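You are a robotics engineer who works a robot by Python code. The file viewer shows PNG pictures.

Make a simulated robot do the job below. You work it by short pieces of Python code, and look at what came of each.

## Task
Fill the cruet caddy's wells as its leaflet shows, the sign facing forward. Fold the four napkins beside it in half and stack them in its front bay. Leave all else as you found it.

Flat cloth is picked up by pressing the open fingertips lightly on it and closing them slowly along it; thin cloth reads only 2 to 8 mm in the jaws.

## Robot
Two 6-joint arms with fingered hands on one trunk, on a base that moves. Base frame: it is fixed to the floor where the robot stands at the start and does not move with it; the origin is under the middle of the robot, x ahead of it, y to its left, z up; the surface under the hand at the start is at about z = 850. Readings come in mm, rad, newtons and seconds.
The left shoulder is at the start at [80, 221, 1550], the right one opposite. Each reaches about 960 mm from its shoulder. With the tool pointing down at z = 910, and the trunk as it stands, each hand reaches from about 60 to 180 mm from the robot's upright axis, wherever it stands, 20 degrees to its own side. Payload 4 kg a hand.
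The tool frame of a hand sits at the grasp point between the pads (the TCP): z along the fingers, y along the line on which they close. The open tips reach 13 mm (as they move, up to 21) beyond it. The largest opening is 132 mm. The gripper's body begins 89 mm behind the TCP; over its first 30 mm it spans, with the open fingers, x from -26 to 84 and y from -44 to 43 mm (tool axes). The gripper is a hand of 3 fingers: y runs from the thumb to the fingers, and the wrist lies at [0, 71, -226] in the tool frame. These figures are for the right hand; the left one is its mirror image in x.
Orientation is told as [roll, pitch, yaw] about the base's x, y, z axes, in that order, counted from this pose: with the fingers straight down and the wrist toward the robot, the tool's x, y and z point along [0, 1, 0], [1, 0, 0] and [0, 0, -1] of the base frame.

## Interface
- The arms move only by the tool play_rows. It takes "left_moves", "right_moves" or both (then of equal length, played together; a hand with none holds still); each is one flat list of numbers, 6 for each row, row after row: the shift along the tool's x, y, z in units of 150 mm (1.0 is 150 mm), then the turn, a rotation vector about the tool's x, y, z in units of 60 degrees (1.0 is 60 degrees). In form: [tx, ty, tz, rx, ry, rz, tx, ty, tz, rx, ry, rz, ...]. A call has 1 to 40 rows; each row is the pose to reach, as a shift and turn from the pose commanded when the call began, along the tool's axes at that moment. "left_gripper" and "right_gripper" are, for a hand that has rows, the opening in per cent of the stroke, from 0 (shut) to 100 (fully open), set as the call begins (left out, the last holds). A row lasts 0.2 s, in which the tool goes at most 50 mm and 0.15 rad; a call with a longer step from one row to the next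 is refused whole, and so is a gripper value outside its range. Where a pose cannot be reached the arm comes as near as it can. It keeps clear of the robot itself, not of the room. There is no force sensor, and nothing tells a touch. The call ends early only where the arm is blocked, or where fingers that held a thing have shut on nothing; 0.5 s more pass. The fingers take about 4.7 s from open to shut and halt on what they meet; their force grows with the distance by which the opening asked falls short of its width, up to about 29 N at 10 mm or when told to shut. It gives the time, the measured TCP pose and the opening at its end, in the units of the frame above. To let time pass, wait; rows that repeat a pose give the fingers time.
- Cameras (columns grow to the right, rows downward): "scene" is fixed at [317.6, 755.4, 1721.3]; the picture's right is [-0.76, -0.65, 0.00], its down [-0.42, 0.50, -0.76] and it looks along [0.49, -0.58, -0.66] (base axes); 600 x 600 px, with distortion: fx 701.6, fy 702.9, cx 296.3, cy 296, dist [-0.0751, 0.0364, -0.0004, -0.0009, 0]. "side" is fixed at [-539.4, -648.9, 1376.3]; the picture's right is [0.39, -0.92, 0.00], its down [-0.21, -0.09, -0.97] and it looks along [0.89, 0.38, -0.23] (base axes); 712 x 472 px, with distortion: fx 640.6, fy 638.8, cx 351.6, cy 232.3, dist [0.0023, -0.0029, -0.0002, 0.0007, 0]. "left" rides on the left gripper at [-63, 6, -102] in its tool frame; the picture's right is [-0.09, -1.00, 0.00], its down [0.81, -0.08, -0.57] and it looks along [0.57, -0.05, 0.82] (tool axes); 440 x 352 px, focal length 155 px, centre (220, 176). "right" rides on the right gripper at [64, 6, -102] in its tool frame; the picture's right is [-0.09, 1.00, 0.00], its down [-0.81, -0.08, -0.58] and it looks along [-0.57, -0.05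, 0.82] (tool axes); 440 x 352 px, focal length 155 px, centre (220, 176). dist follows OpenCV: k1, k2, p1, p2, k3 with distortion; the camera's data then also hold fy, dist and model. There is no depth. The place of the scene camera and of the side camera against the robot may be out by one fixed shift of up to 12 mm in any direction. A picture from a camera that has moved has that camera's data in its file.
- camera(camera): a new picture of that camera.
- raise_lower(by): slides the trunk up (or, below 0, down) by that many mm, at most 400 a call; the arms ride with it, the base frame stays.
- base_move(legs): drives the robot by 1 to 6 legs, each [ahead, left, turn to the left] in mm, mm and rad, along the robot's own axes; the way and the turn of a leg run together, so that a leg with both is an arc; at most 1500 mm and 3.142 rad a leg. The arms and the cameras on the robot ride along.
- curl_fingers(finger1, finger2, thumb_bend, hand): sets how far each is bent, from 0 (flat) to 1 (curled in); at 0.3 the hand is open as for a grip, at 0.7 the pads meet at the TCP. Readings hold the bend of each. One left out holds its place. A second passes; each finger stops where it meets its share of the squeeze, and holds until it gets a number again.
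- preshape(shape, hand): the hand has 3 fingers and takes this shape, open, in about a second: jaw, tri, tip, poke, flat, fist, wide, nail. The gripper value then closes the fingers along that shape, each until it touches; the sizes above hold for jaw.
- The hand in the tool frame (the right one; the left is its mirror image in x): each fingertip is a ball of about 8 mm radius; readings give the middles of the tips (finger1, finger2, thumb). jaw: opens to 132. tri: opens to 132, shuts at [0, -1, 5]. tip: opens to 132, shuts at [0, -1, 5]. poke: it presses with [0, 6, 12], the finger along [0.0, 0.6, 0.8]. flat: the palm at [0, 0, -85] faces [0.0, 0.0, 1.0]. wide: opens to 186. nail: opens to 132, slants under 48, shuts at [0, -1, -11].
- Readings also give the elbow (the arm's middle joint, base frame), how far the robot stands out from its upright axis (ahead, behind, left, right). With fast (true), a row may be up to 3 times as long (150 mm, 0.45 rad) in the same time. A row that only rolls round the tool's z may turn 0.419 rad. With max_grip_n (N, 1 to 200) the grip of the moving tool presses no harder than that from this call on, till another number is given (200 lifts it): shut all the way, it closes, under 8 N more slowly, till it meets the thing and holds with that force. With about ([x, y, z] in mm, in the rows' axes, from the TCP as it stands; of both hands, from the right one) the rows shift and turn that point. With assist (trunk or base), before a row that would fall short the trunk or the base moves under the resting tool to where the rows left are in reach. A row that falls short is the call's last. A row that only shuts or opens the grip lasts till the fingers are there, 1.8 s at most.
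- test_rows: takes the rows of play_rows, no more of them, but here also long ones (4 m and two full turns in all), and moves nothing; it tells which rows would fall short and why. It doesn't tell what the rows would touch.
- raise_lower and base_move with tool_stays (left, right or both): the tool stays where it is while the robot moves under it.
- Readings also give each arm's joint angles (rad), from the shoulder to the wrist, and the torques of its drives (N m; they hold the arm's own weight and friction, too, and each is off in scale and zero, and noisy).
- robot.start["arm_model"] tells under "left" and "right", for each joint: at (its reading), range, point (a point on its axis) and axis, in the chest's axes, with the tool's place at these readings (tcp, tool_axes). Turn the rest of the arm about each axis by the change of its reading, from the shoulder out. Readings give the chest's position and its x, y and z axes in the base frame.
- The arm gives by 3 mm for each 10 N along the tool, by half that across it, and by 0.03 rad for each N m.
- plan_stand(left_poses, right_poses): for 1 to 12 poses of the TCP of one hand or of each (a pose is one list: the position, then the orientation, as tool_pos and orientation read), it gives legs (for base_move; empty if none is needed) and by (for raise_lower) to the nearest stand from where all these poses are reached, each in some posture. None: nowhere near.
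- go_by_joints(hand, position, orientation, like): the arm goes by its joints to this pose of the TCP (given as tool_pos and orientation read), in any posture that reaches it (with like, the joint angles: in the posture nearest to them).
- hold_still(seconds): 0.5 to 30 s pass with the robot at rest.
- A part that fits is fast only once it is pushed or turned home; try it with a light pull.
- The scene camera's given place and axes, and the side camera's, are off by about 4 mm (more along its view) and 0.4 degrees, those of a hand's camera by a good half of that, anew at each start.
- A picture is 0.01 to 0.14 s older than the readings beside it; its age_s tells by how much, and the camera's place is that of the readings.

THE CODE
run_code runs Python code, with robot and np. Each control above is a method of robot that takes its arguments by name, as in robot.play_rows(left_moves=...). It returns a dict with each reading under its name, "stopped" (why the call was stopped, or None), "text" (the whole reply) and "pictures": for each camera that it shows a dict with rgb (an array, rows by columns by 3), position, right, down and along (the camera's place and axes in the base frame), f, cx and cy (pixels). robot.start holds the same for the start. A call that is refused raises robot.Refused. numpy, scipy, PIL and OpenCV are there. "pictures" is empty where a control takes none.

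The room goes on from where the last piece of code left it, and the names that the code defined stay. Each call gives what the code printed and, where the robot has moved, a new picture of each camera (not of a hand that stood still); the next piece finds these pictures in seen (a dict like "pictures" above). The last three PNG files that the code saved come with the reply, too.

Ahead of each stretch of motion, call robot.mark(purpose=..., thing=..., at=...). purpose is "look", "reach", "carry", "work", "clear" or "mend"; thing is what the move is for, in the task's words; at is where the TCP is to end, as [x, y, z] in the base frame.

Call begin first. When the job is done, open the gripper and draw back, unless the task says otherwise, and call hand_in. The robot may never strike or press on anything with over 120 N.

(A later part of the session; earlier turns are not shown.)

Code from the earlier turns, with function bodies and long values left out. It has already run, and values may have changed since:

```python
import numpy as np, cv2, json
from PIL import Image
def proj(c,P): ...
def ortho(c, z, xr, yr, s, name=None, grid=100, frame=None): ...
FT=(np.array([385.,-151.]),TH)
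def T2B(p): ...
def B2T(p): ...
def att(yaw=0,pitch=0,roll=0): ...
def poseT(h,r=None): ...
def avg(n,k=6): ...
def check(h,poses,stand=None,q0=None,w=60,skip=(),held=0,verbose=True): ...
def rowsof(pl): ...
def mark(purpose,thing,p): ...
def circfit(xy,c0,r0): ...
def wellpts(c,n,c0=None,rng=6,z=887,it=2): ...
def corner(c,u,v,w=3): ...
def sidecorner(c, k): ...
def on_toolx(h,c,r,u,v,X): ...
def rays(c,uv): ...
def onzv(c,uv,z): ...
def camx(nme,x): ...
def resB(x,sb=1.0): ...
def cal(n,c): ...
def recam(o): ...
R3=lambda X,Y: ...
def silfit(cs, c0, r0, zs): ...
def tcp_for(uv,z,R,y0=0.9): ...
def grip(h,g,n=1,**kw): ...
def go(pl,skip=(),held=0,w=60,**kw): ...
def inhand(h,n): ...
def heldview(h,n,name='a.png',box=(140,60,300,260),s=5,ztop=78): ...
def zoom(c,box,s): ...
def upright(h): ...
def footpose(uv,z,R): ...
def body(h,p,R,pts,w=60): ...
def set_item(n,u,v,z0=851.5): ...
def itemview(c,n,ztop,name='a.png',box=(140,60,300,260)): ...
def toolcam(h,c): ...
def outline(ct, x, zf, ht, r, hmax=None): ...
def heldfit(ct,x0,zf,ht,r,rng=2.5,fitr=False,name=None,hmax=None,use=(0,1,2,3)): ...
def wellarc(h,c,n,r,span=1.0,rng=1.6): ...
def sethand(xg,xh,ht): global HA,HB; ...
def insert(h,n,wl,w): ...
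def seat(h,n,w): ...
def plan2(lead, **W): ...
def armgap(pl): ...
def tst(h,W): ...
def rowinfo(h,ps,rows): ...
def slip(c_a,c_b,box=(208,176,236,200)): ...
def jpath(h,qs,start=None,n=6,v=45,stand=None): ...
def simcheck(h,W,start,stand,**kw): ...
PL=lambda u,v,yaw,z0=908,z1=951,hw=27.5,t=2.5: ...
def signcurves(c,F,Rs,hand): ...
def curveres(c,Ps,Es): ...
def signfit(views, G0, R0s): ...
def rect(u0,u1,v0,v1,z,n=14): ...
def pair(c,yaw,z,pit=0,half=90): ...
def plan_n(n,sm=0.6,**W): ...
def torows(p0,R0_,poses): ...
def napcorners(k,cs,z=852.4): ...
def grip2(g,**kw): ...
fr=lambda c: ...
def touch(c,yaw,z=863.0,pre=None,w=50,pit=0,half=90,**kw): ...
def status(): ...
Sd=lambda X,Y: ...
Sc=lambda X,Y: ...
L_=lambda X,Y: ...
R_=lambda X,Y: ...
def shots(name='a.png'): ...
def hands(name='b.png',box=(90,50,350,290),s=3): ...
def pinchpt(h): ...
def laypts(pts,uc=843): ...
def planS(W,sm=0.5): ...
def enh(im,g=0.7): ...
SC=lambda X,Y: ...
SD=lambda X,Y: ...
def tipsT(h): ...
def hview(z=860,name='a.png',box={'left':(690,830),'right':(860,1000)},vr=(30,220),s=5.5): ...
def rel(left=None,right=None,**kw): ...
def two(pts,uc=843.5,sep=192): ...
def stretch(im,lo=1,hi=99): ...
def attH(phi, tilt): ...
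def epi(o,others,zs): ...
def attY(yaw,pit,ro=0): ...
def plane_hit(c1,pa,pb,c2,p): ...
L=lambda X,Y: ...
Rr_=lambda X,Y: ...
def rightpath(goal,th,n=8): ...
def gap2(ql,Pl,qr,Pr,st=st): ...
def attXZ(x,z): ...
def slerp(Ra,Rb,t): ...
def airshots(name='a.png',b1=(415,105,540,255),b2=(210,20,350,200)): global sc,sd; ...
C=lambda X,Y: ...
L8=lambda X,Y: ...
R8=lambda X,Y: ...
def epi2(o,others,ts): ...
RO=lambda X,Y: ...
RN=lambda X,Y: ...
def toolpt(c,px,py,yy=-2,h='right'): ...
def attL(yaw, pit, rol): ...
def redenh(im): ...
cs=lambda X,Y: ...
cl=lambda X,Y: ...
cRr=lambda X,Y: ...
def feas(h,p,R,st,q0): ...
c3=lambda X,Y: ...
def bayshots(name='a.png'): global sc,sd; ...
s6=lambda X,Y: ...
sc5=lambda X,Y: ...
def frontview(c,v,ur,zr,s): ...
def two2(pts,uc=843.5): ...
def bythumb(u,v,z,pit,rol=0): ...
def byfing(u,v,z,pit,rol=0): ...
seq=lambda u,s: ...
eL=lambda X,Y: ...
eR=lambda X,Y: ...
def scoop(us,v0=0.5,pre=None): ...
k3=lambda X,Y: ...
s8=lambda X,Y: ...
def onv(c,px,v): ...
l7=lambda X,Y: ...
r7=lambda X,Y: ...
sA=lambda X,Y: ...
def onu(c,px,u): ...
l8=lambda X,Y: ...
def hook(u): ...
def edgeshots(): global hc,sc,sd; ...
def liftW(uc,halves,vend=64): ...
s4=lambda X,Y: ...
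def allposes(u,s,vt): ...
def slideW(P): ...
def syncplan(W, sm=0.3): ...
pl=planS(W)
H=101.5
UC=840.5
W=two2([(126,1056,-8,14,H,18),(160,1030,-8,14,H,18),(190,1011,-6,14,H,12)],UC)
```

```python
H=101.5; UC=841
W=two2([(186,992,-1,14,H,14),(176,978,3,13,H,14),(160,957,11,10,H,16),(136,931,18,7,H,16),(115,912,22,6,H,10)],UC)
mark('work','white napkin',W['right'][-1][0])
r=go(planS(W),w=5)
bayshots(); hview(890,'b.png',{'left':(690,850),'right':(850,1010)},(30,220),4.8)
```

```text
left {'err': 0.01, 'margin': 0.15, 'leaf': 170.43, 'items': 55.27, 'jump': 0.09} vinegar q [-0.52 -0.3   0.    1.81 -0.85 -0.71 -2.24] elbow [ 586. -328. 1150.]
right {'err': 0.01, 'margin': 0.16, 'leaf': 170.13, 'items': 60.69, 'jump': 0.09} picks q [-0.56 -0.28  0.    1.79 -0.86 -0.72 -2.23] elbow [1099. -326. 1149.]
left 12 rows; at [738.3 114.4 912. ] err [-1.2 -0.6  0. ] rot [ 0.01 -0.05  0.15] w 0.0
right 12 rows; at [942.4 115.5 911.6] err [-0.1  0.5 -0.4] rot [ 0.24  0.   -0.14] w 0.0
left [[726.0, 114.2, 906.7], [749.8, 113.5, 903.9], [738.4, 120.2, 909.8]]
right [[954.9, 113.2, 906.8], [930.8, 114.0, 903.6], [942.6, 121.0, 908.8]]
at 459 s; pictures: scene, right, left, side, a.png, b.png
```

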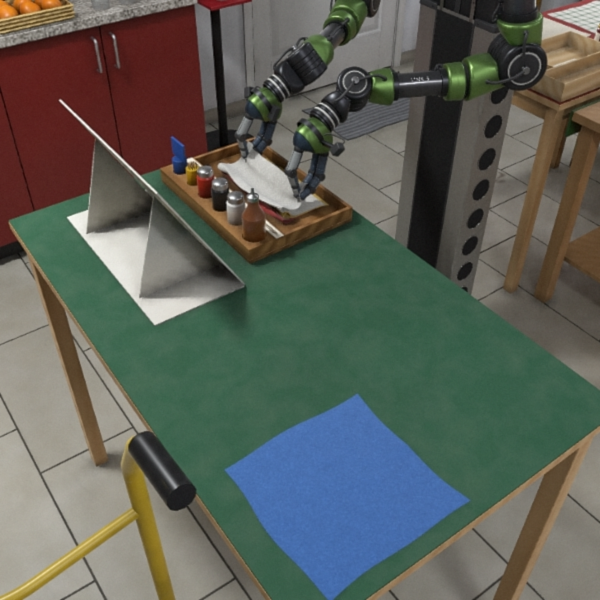

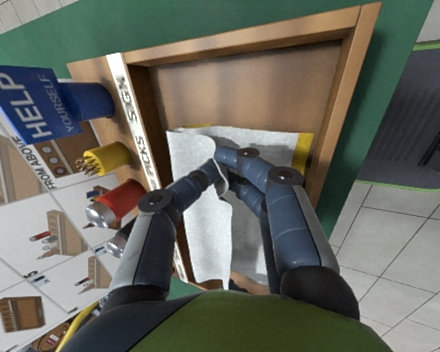

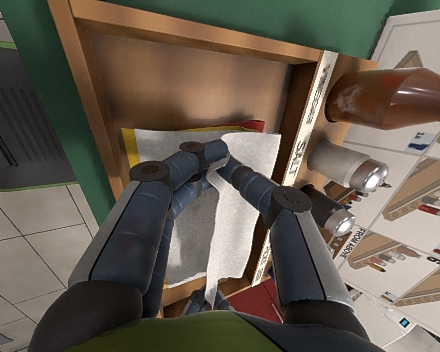

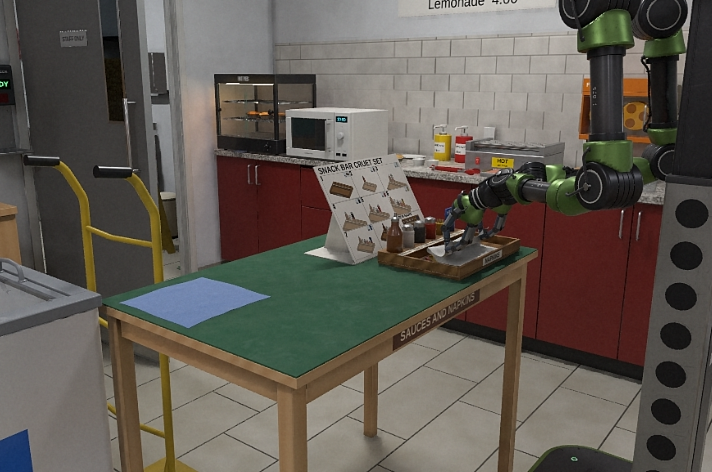

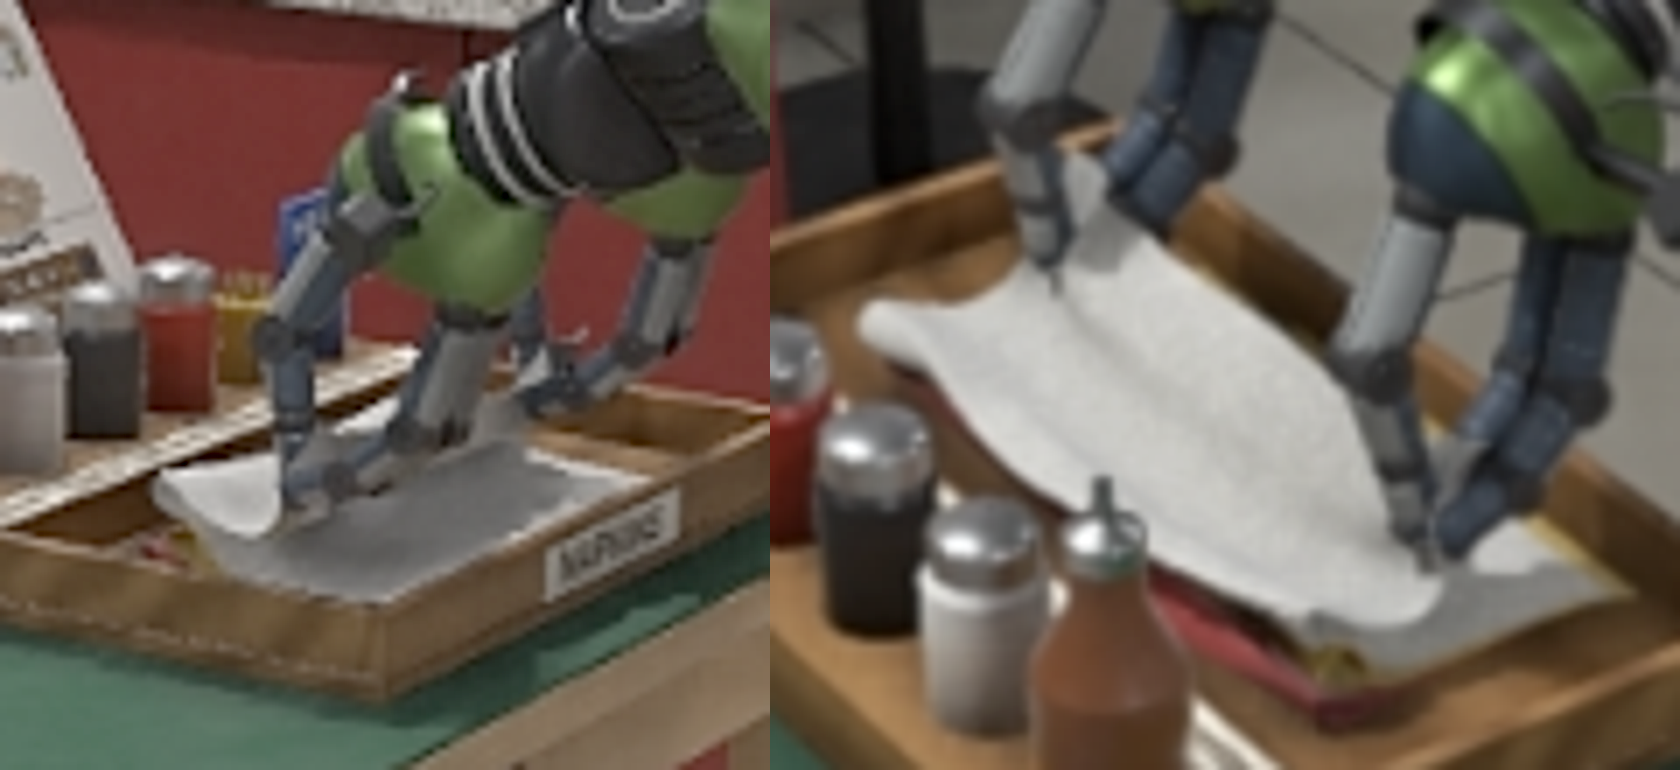

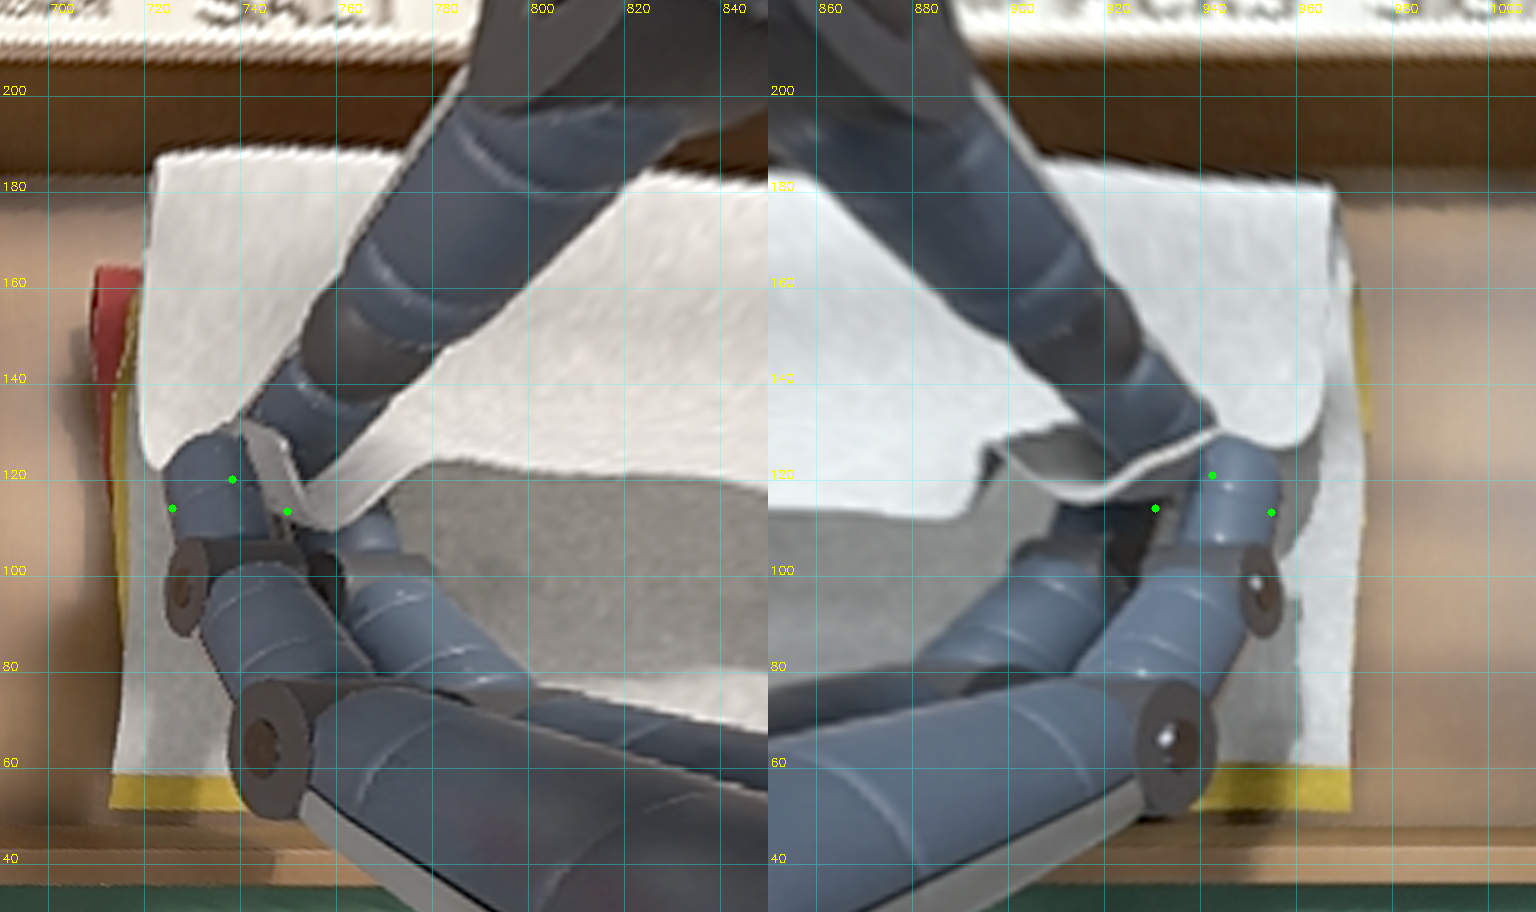

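```python
ds=[(0,-2,0),(0,-4,0),(0,-8,1),(0,-20,7),(0,-34,21),(0,-46,42),(0,-50,62)]
mark('clear','white napkin',poseT('right')[0]+np.array(ds[-1]))
r=rel(left=ds,right=ds,left_gripper=30,right_gripper=30)
bayshots(); hview(882,'b.png',{'left':(690,850),'right':(850,1010)},(30,220),4.8)
```

```text
left [738.1  64.4 973.3] w 40.3 tips [[-11.6, 28.5, 5.5], [11.9, 28.2, 5.1], [-0.4, -29.2, 4.4]] tq [ 1.   2.5 -0.1  7.  -0.6  0.5 -0.1]
right [942.2  64.4 974.1] w 39.8 tips [[12.6, 28.0, 4.8], [-11.9, 28.3, 5.4], [0.1, -28.6, 4.0]] tq [-0.3  3.8 -1.   7.8 -0.4  0.3  0. ]
left [[725.0, 40.0, 958.9], [748.4, 40.2, 956.9], [738.4, 93.2, 980.1]]
right [[956.2, 40.3, 960.4], [932.0, 40.3, 957.2], [941.7, 92.4, 981.2]]
at 461 s; pictures: scene, right, left, side, a.png, b.png
```

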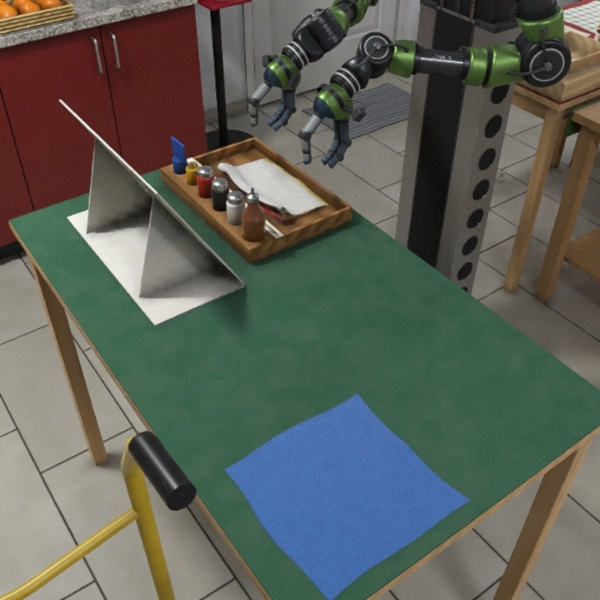

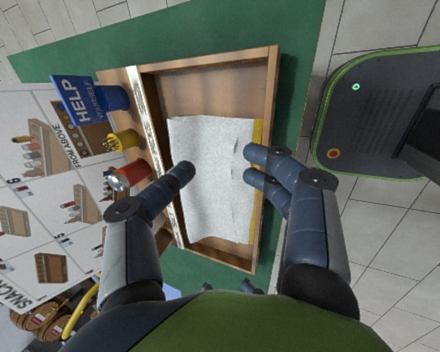

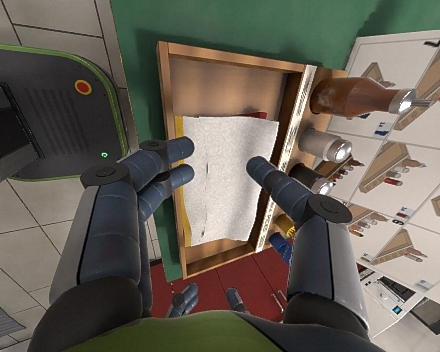

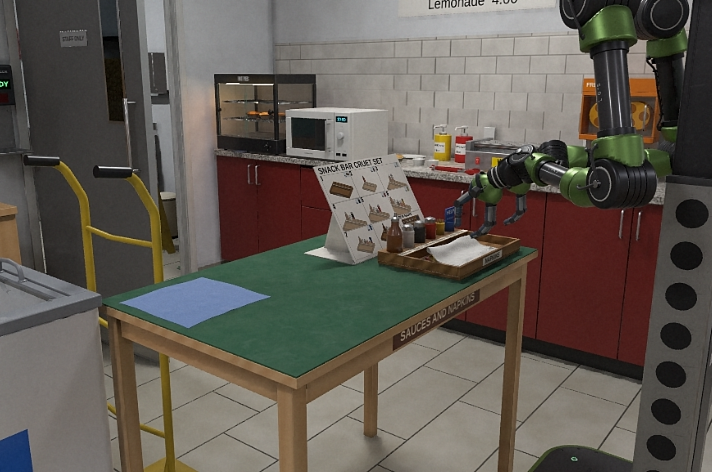

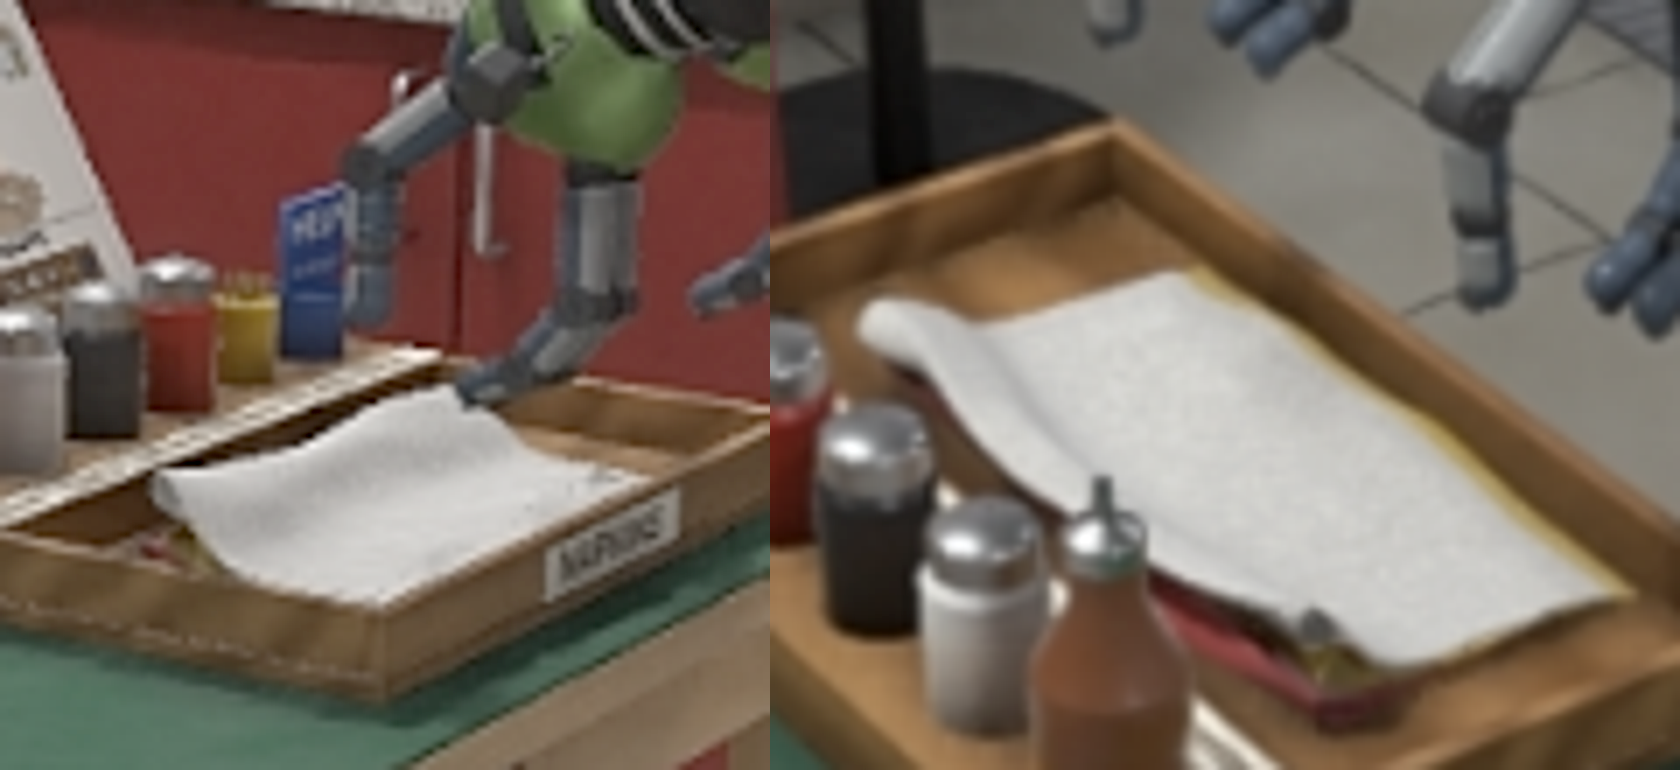

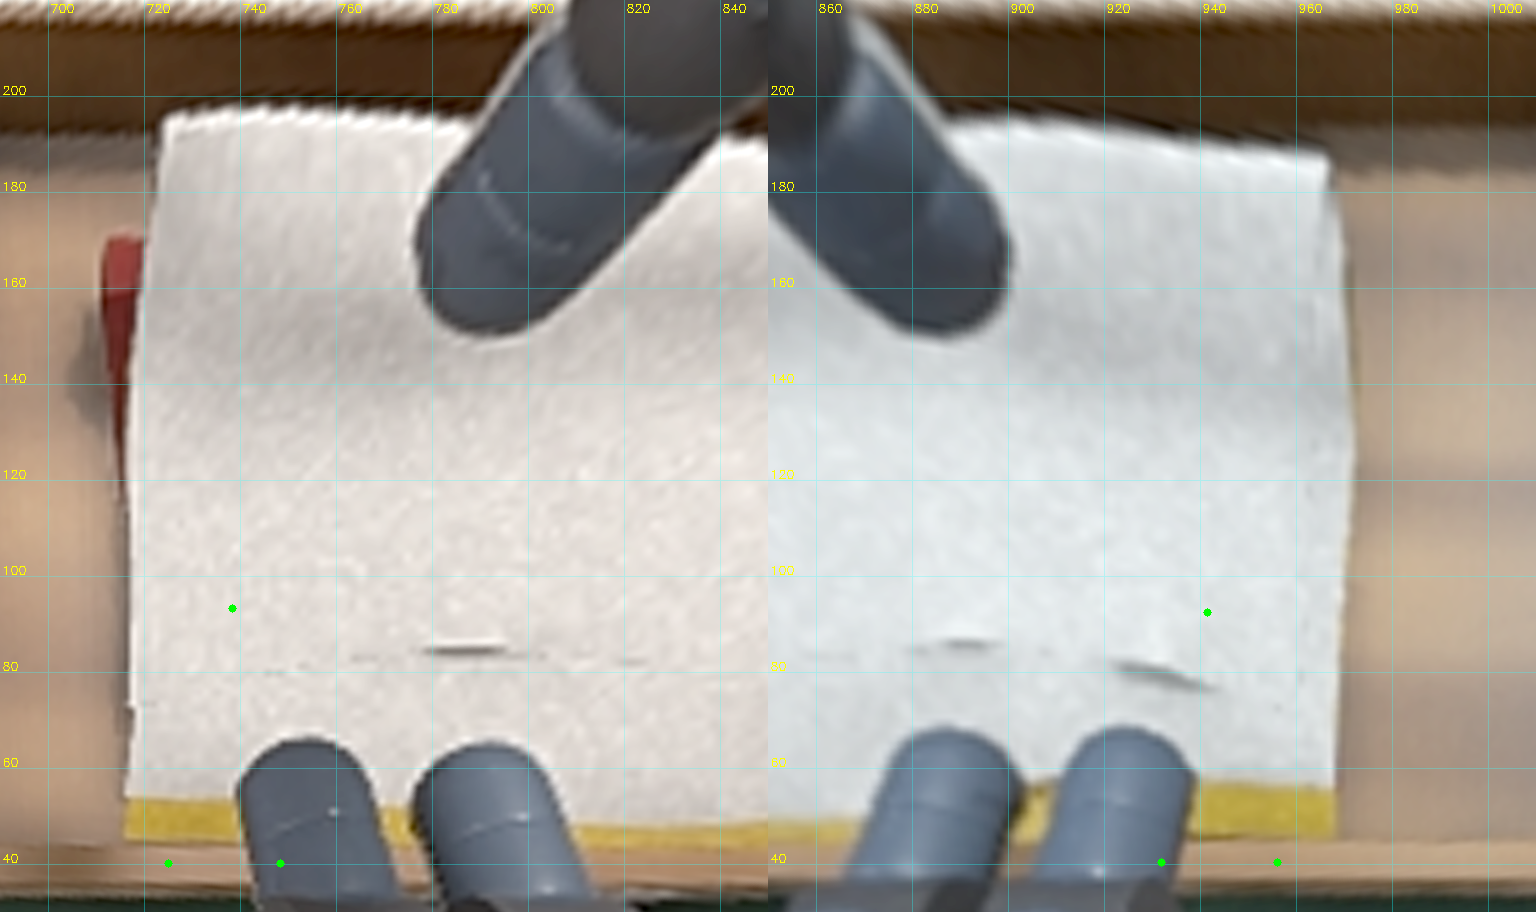

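```python
hc=[cal(h,avg(h,20)) for h in ['left','right']]
print([B2T(np.array(c['position'])).round(0) for c in hc])
ims=[]
for c in hc:
    im=ortho(c,882,(700,990),(35,135),5.2,None,20,FT)
    g=np.asarray(im).astype(float)
    ims.append(np.clip((g-150)*3.0,0,255).astype(np.uint8))
Image.fromarray(np.vstack(ims)).save('a.png')
```

```text
[array([ 687.,   21., 1070.]), array([1002.,   17., 1076.])]
at 461 s; pictures: a.png
```

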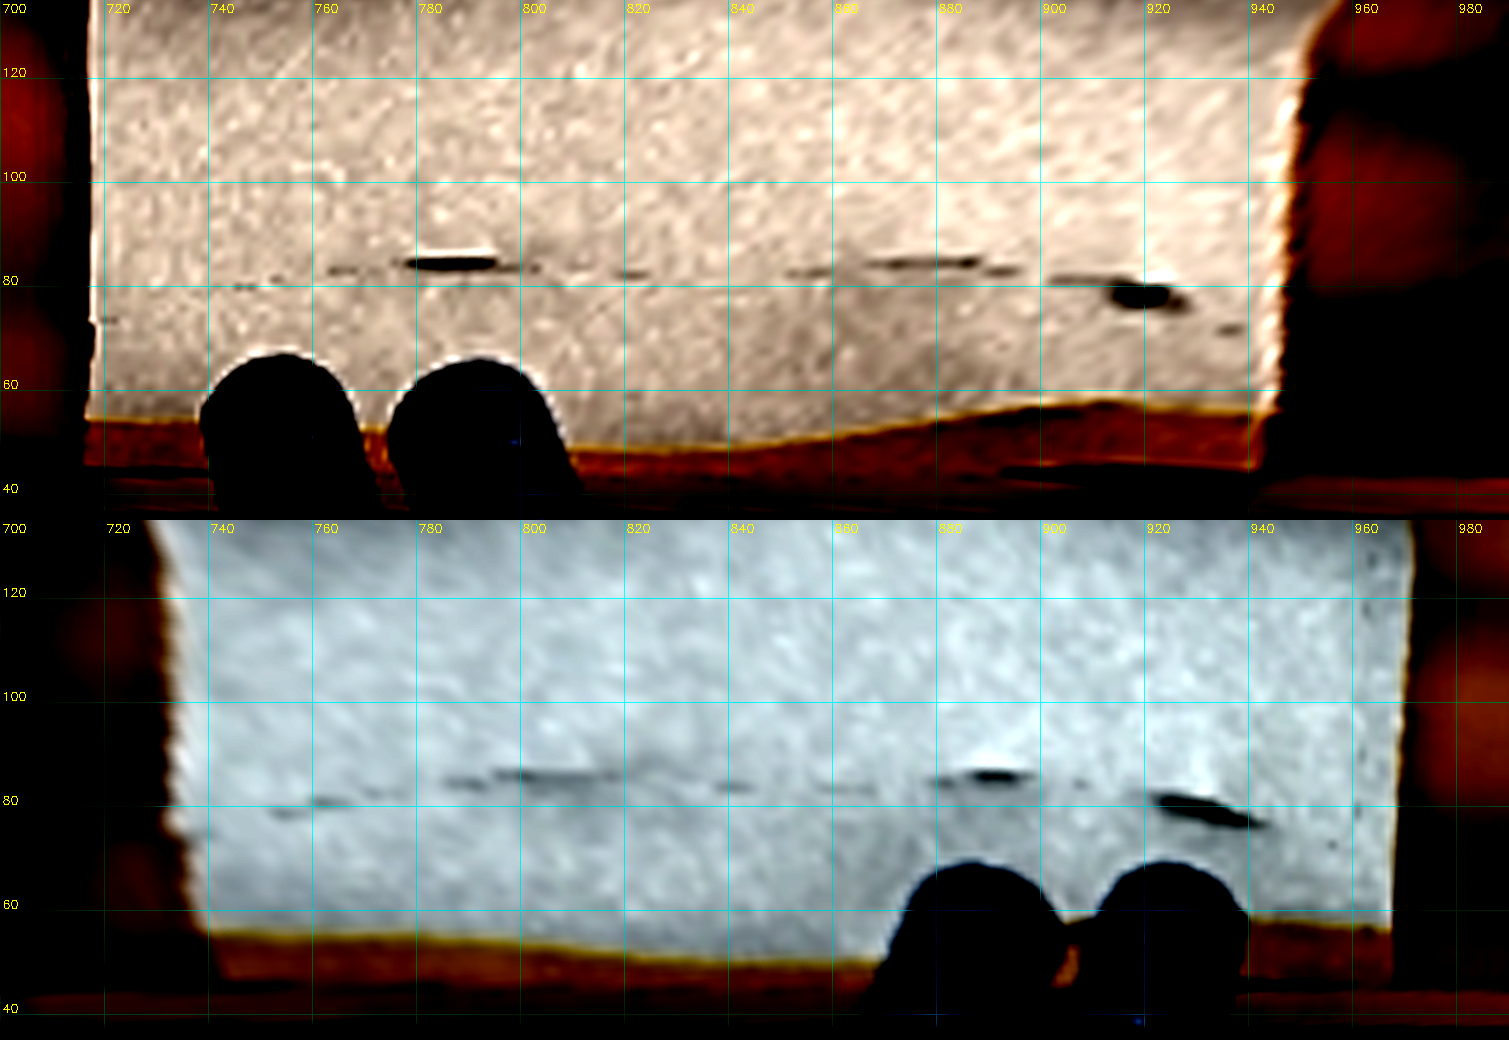

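```python
def fingat(u,v,z,pit=21,rol=0):
    R=att(180,pit,rol); return np.array([u,v,z])-R@np.array([0,28.2,5.3]),R
def strip(z=874,name='a.png',vr=(35,135)):
    global hc
    hc=[cal(h,avg(h,12)) for h in ['left','right']]; ims=[]
    for c in hc:
        g=np.asarray(ortho(c,z,(700,990),vr,5.2,None,20,FT)).astype(float); ims.append(np.clip((g-70)*1.5,0,255).astype(np.uint8))
    Image.fromarray(np.vstack(ims)).save(name)
strip(874,'b.png')
W={h:[(*fingat(u,104,905),22),(*fingat(u,107,888),10),(*fingat(u,106,883),4),(*fingat(u,95,879.7),3)] for h,u in (('left',776),('right',904))}
pl=planS(W,0.3)
for h in pl: check(h,pl[h],w=40)
print(len(pl['left']),robot.test_rows(**rowsof(pl))['text'][:400])
```

```text
left {'err': 0.02, 'margin': 0.52, 'leaf': 177.48, 'items': 72.16, 'jump': 0.07} salt q [-0.56 -0.25  0.    1.73 -0.84 -0.69 -2.12] elbow [ 593. -311. 1147.]
right {'err': 0.02, 'margin': 0.53, 'leaf': 177.47, 'items': 72.2, 'jump': 0.07} paprika q [-0.6  -0.23  0.    1.71 -0.85 -0.7  -2.11] elbow [1091. -309. 1146.]
12 every row is in reach
left fingertips at the last pose, as now bent (base frame): [[1149.0, -248.0, 880.0], [1172.0, -254.0, 880.0], [1174.0, -200.0, 902.0]]
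right fingertips at the last pose, as now bent (base frame): [[1296.0, -286.0, 879.0], [1273.0, -280.0, 879.0], [1298.0, -231.0, 901.0]]
at 461 s; pictures: scene, side, b.png
```

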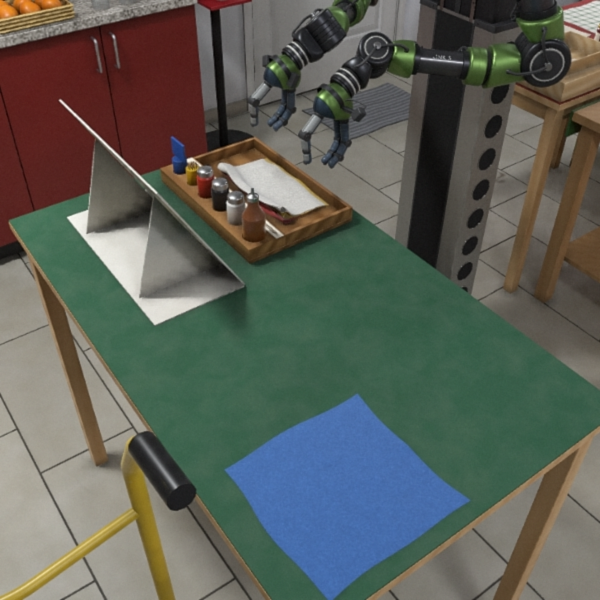

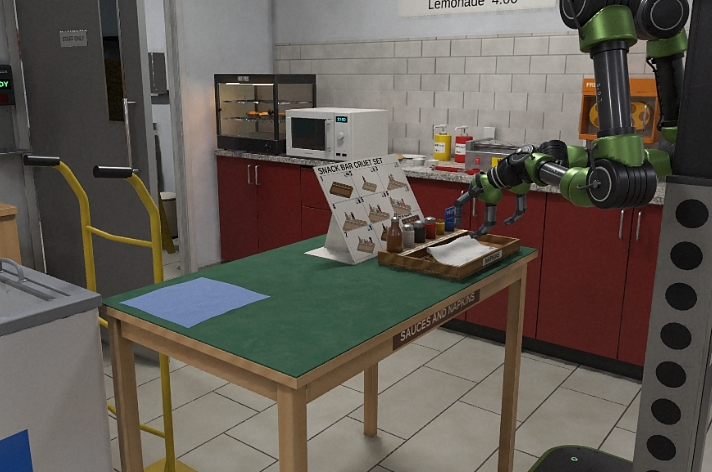

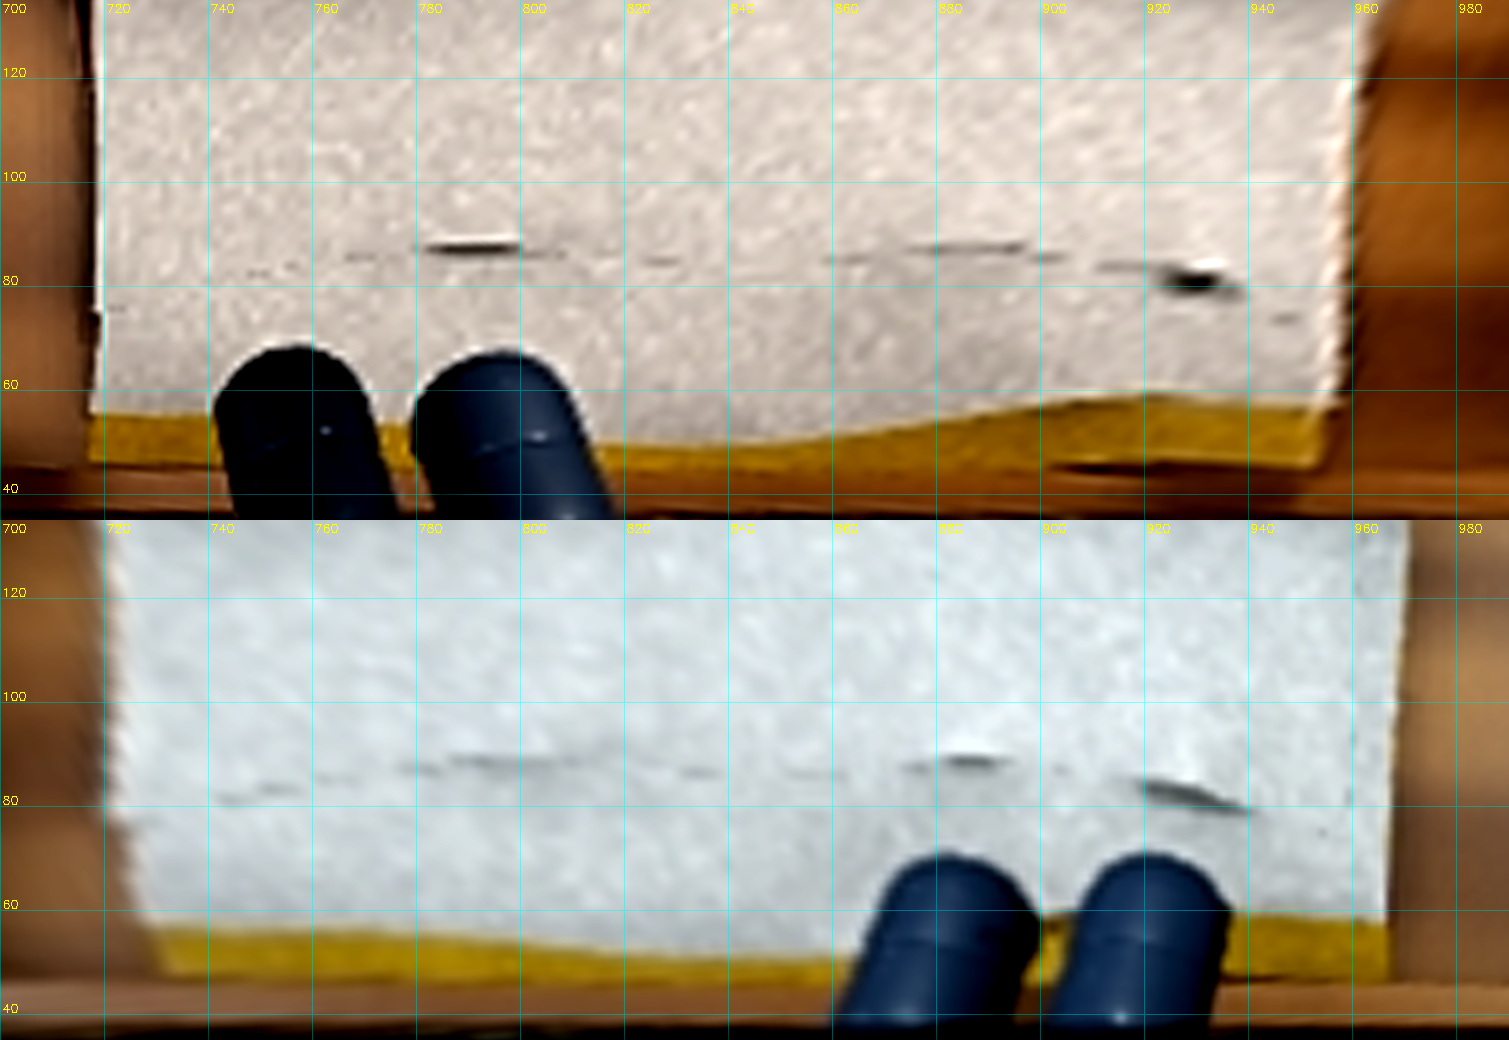

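```python
W={h:[(*fingat(u,106,z+26),22),(*fingat(u,110,z+9),10),(*fingat(u,109,z+2.6),4),(*fingat(u,97,z),3)] for h,u,z in (('left',776,878.4),('right',904,880.4))}
mark('work','white napkin',W['right'][-1][0])
r=go(planS(W,0.3),w=40)
print(tipsT('left').round(1),tipsT('right').round(1),r['left_joint torques'],r['right_joint torques'])
strip(873,'b.png'); bayshots()
```

```text
left {'err': 0.03, 'margin': 0.52, 'leaf': 173.96, 'items': 68.99, 'jump': 0.07} salt q [-0.56 -0.24  0.    1.72 -0.84 -0.68 -2.12] elbow [ 595. -310. 1147.]
right {'err': 0.03, 'margin': 0.53, 'leaf': 174.54, 'items': 69.03, 'jump': 0.07} paprika q [-0.6  -0.22  0.    1.71 -0.85 -0.7  -2.12] elbow [1090. -307. 1146.]
left 13 rows; at [775.8 122.1 894. ] err [-0.2  0.7  0.5] rot [0.2  0.11 0.14] w 40.3
right 13 rows; at [904.6 122.4 894.9] err [ 0.6  1.  -0.6] rot [-0.2  -0.16 -0.19] w 39.8
[[764.2  97.5 878.6]
 [787.7  97.7 879. ]
 [775.3 150.9 900.5]] [[917.2  97.9 880.5]
 [892.7  97.9 879.8]
 [904.8 150.6 901.3]] [0.35, 4.94, 0.11, 7.34, -0.58, 0.55, -0.01] [-0.9, 5.96, -1.46, 7.71, -0.51, 0.38, 0.04]
at 464 s; pictures: scene, right, left, side, b.png, a.png
```

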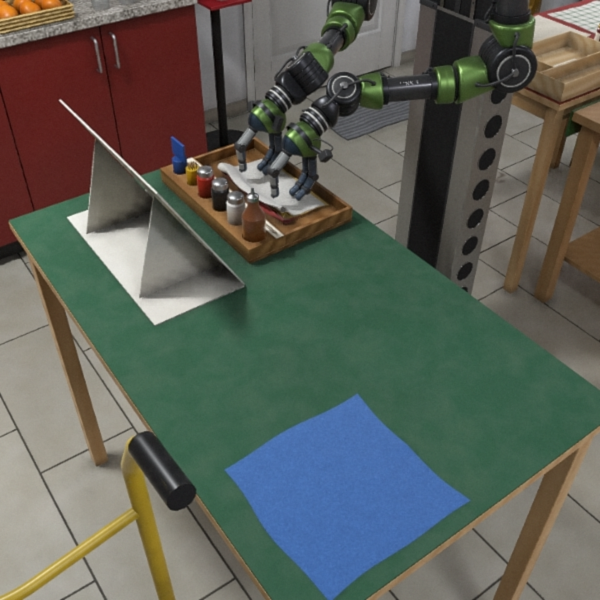

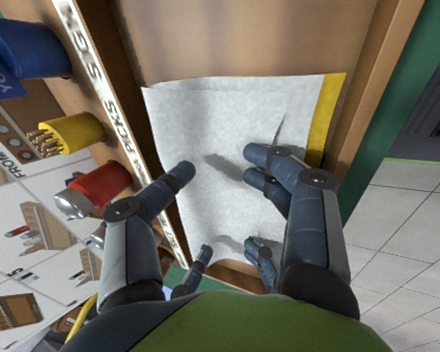

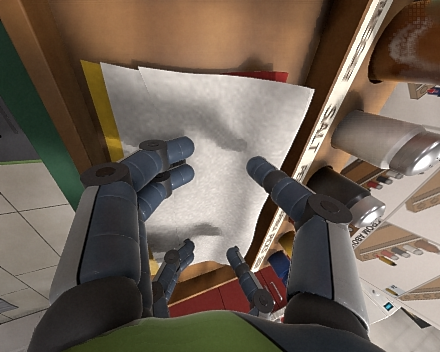

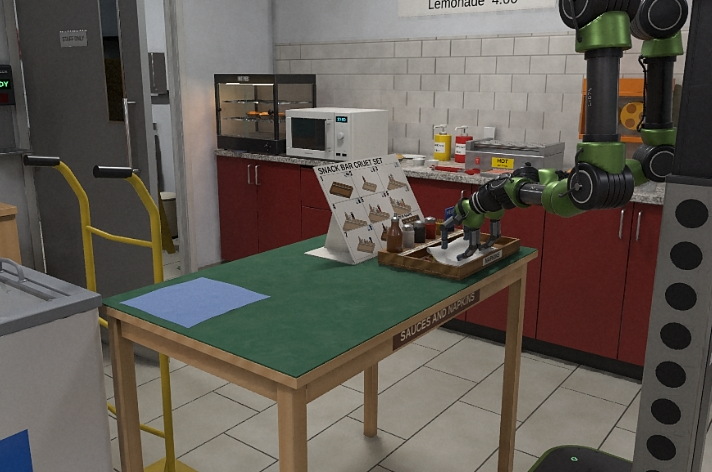

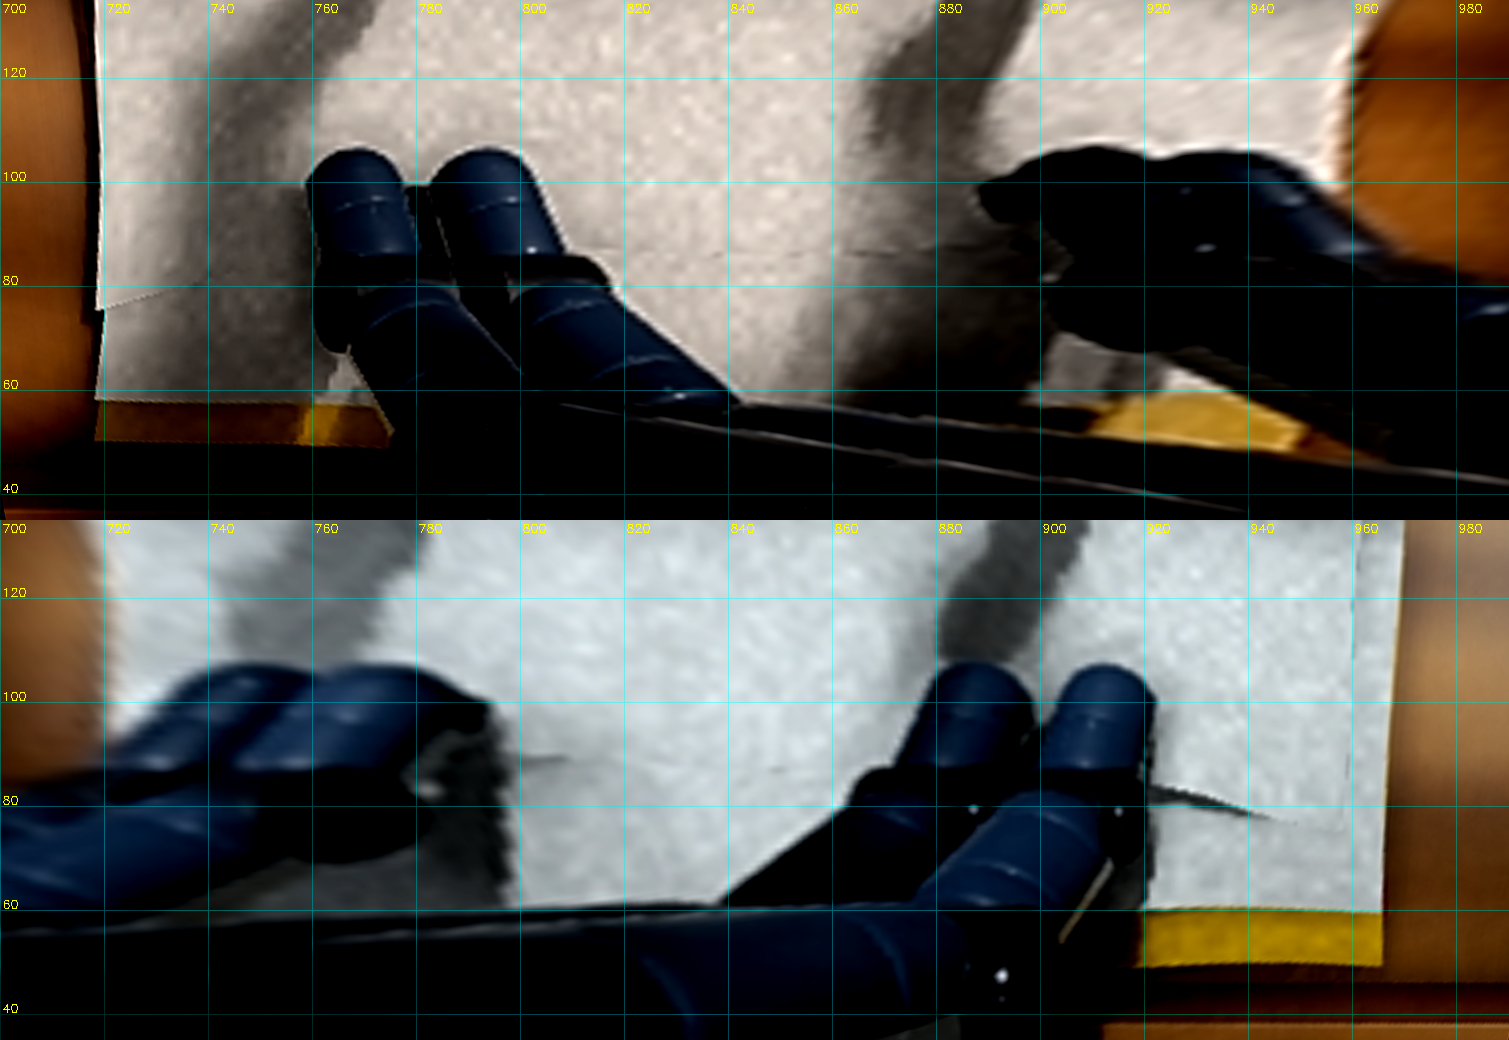

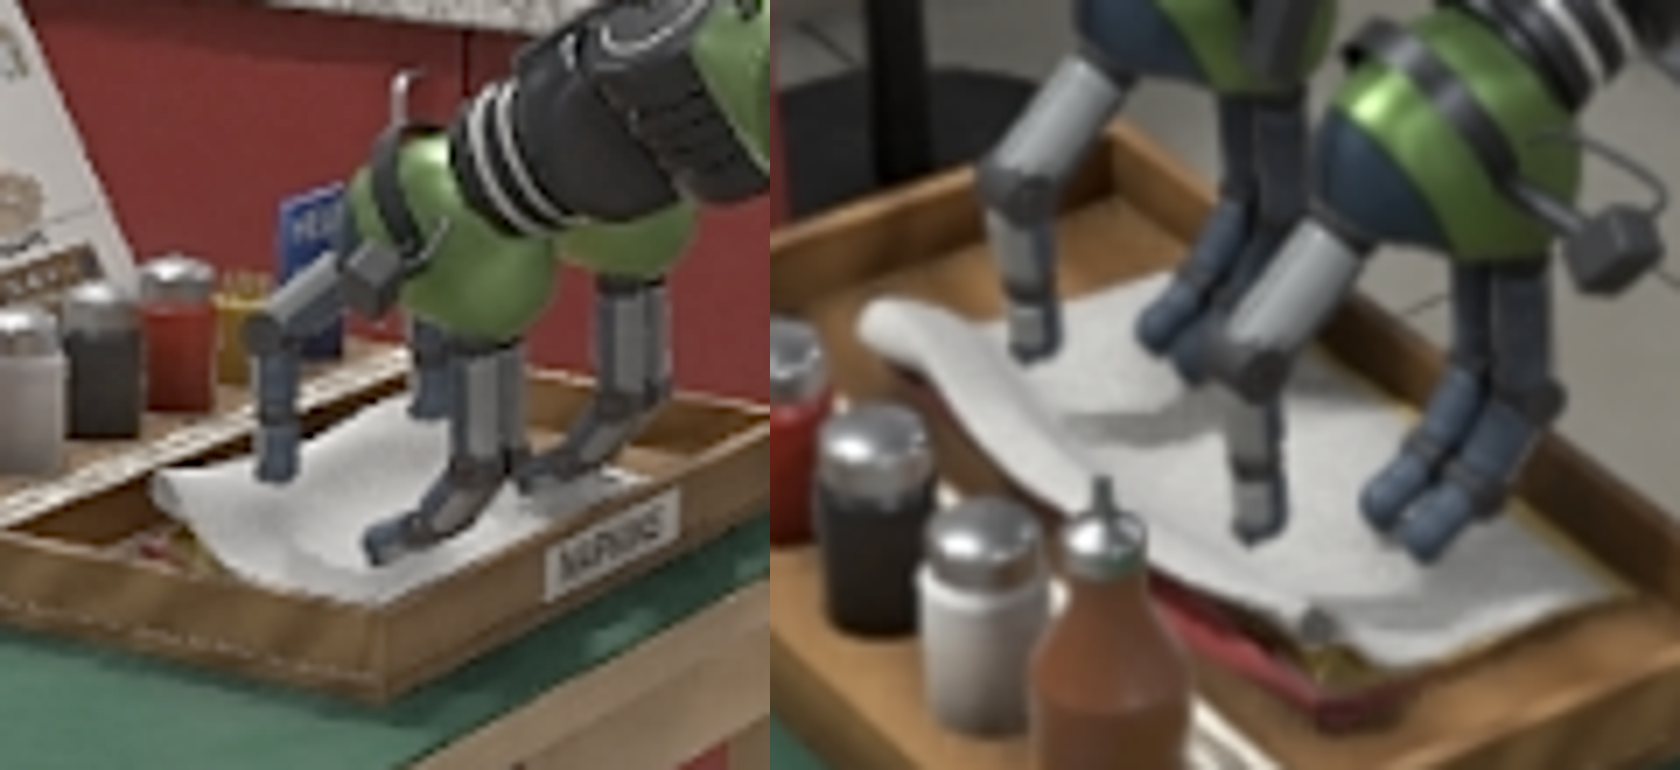

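```python
hc=[cal(h,avg(h,24)) for h in ['left','right']]
def hp(c,z,ur,vr,s=2):
    g=np.asarray(ortho(c,z,ur,vr,s,None,0,FT)).astype(np.float32).mean(2); g=np.log(g+5)
    return cv2.GaussianBlur(g,(0,0),1.2*s/2)-cv2.GaussianBlur(g,(0,0),4*s)
for ur,vr in [((808,840),(92,125)),((830,862),(92,125)),((790,822),(110,135))]:
    res=[]
    for z in np.arange(864,882,0.5):
        a=hp(hc[0],z,ur,vr); b=hp(hc[1],z,ur,(vr[0]-4,vr[1]+4))
        m=cv2.matchTemplate(b,a,cv2.TM_CCOEFF_NORMED); res.append((round(float(m.max()),2),z,(int(m.argmax())-8)/2))
    print(ur,vr,sorted(res)[::-1][:4])
Image.fromarray(np.hstack([zoom(hc[0],(140,210,240,290),7),zoom(hc[1],(200,205,300,285),7)])).save('a.png')
```

```text
(808, 840) (92, 125) [(0.34, np.float64(867.5), -1.0), (0.33, np.float64(867.0), -1.0), (0.28, np.float64(866.5), -0.5), (0.27, np.float64(868.0), -1.0)]
(830, 862) (92, 125) [(0.8, np.float64(867.5), -1.0), (0.73, np.float64(867.0), -1.0), (0.57, np.float64(868.0), -1.0), (0.4, np.float64(866.5), -1.0)]
(790, 822) (110, 135) [(0.74, np.float64(867.5), -1.0), (0.65, np.float64(868.0), -1.0), (0.64, np.float64(867.0), -1.0), (0.44, np.float64(868.5), -1.0)]
at 464 s; pictures: a.png
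```

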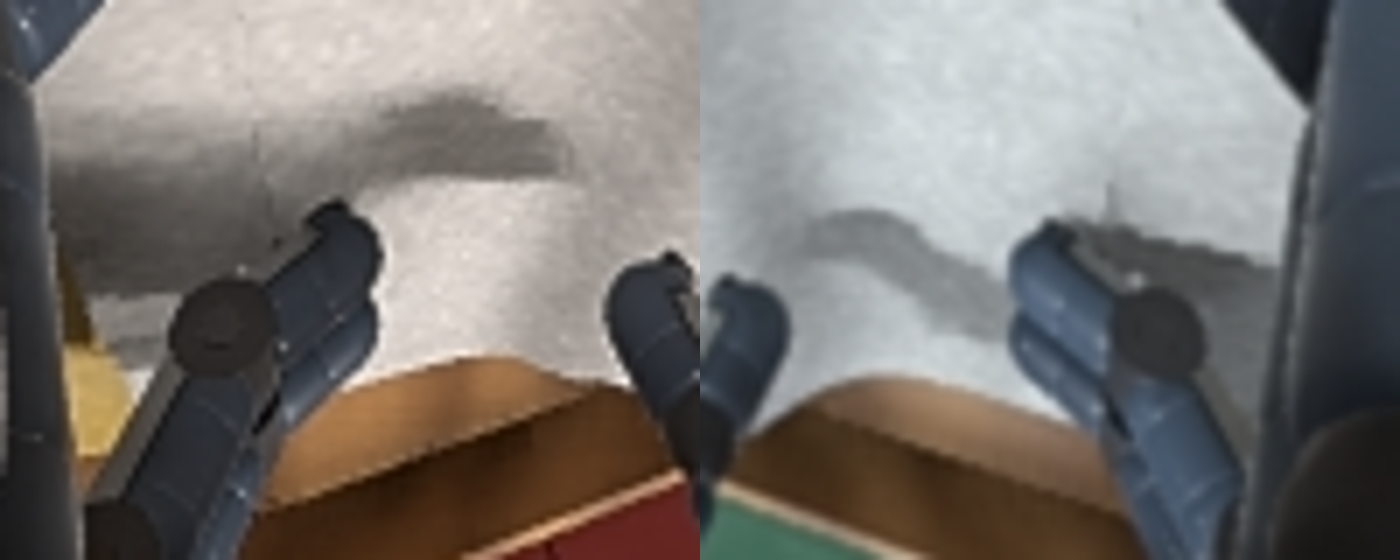

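```python
im=np.ascontiguousarray(np.hstack([zoom(hc[0],(160,225,220,275),12),zoom(hc[1],(225,225,285,275),12)]))
for k,(c,h,x0,y0) in enumerate([(hc[0],'right',160,225),(hc[1],'left',225,225)]):
    for t in tipsT(h)[:2]:
        cpos=B2T(np.array(c['position'])); d=t-cpos; d/=np.linalg.norm(d); e1=np.cross(d,[0,0,1]); e1/=np.linalg.norm(e1); e2=np.cross(d,e1)
        P=np.array([T2B(t+8*(np.cos(a)*e1+np.sin(a)*e2)) for a in np.linspace(0,2*np.pi,24)])
        for x,y in proj(c,P): cv2.circle(im,(int((x-x0+0.5)*12)+720*k,int((y-y0+0.5)*12)),2,(0,255,0),-1)
        for dz,col in ((-8,(255,0,0)),(-10,(255,255,0)),(-12,(255,0,255))):
            x,y=proj(c,np.array([T2B(t+np.array([0,0,dz]))]))[0]; cv2.circle(im,(int((x-x0+0.5)*12)+720*k,int((y-y0+0.5)*12)),3,col,-1)
Image.fromarray(im).save('a.png')
```

```text
at 464 s; pictures: a.png
```

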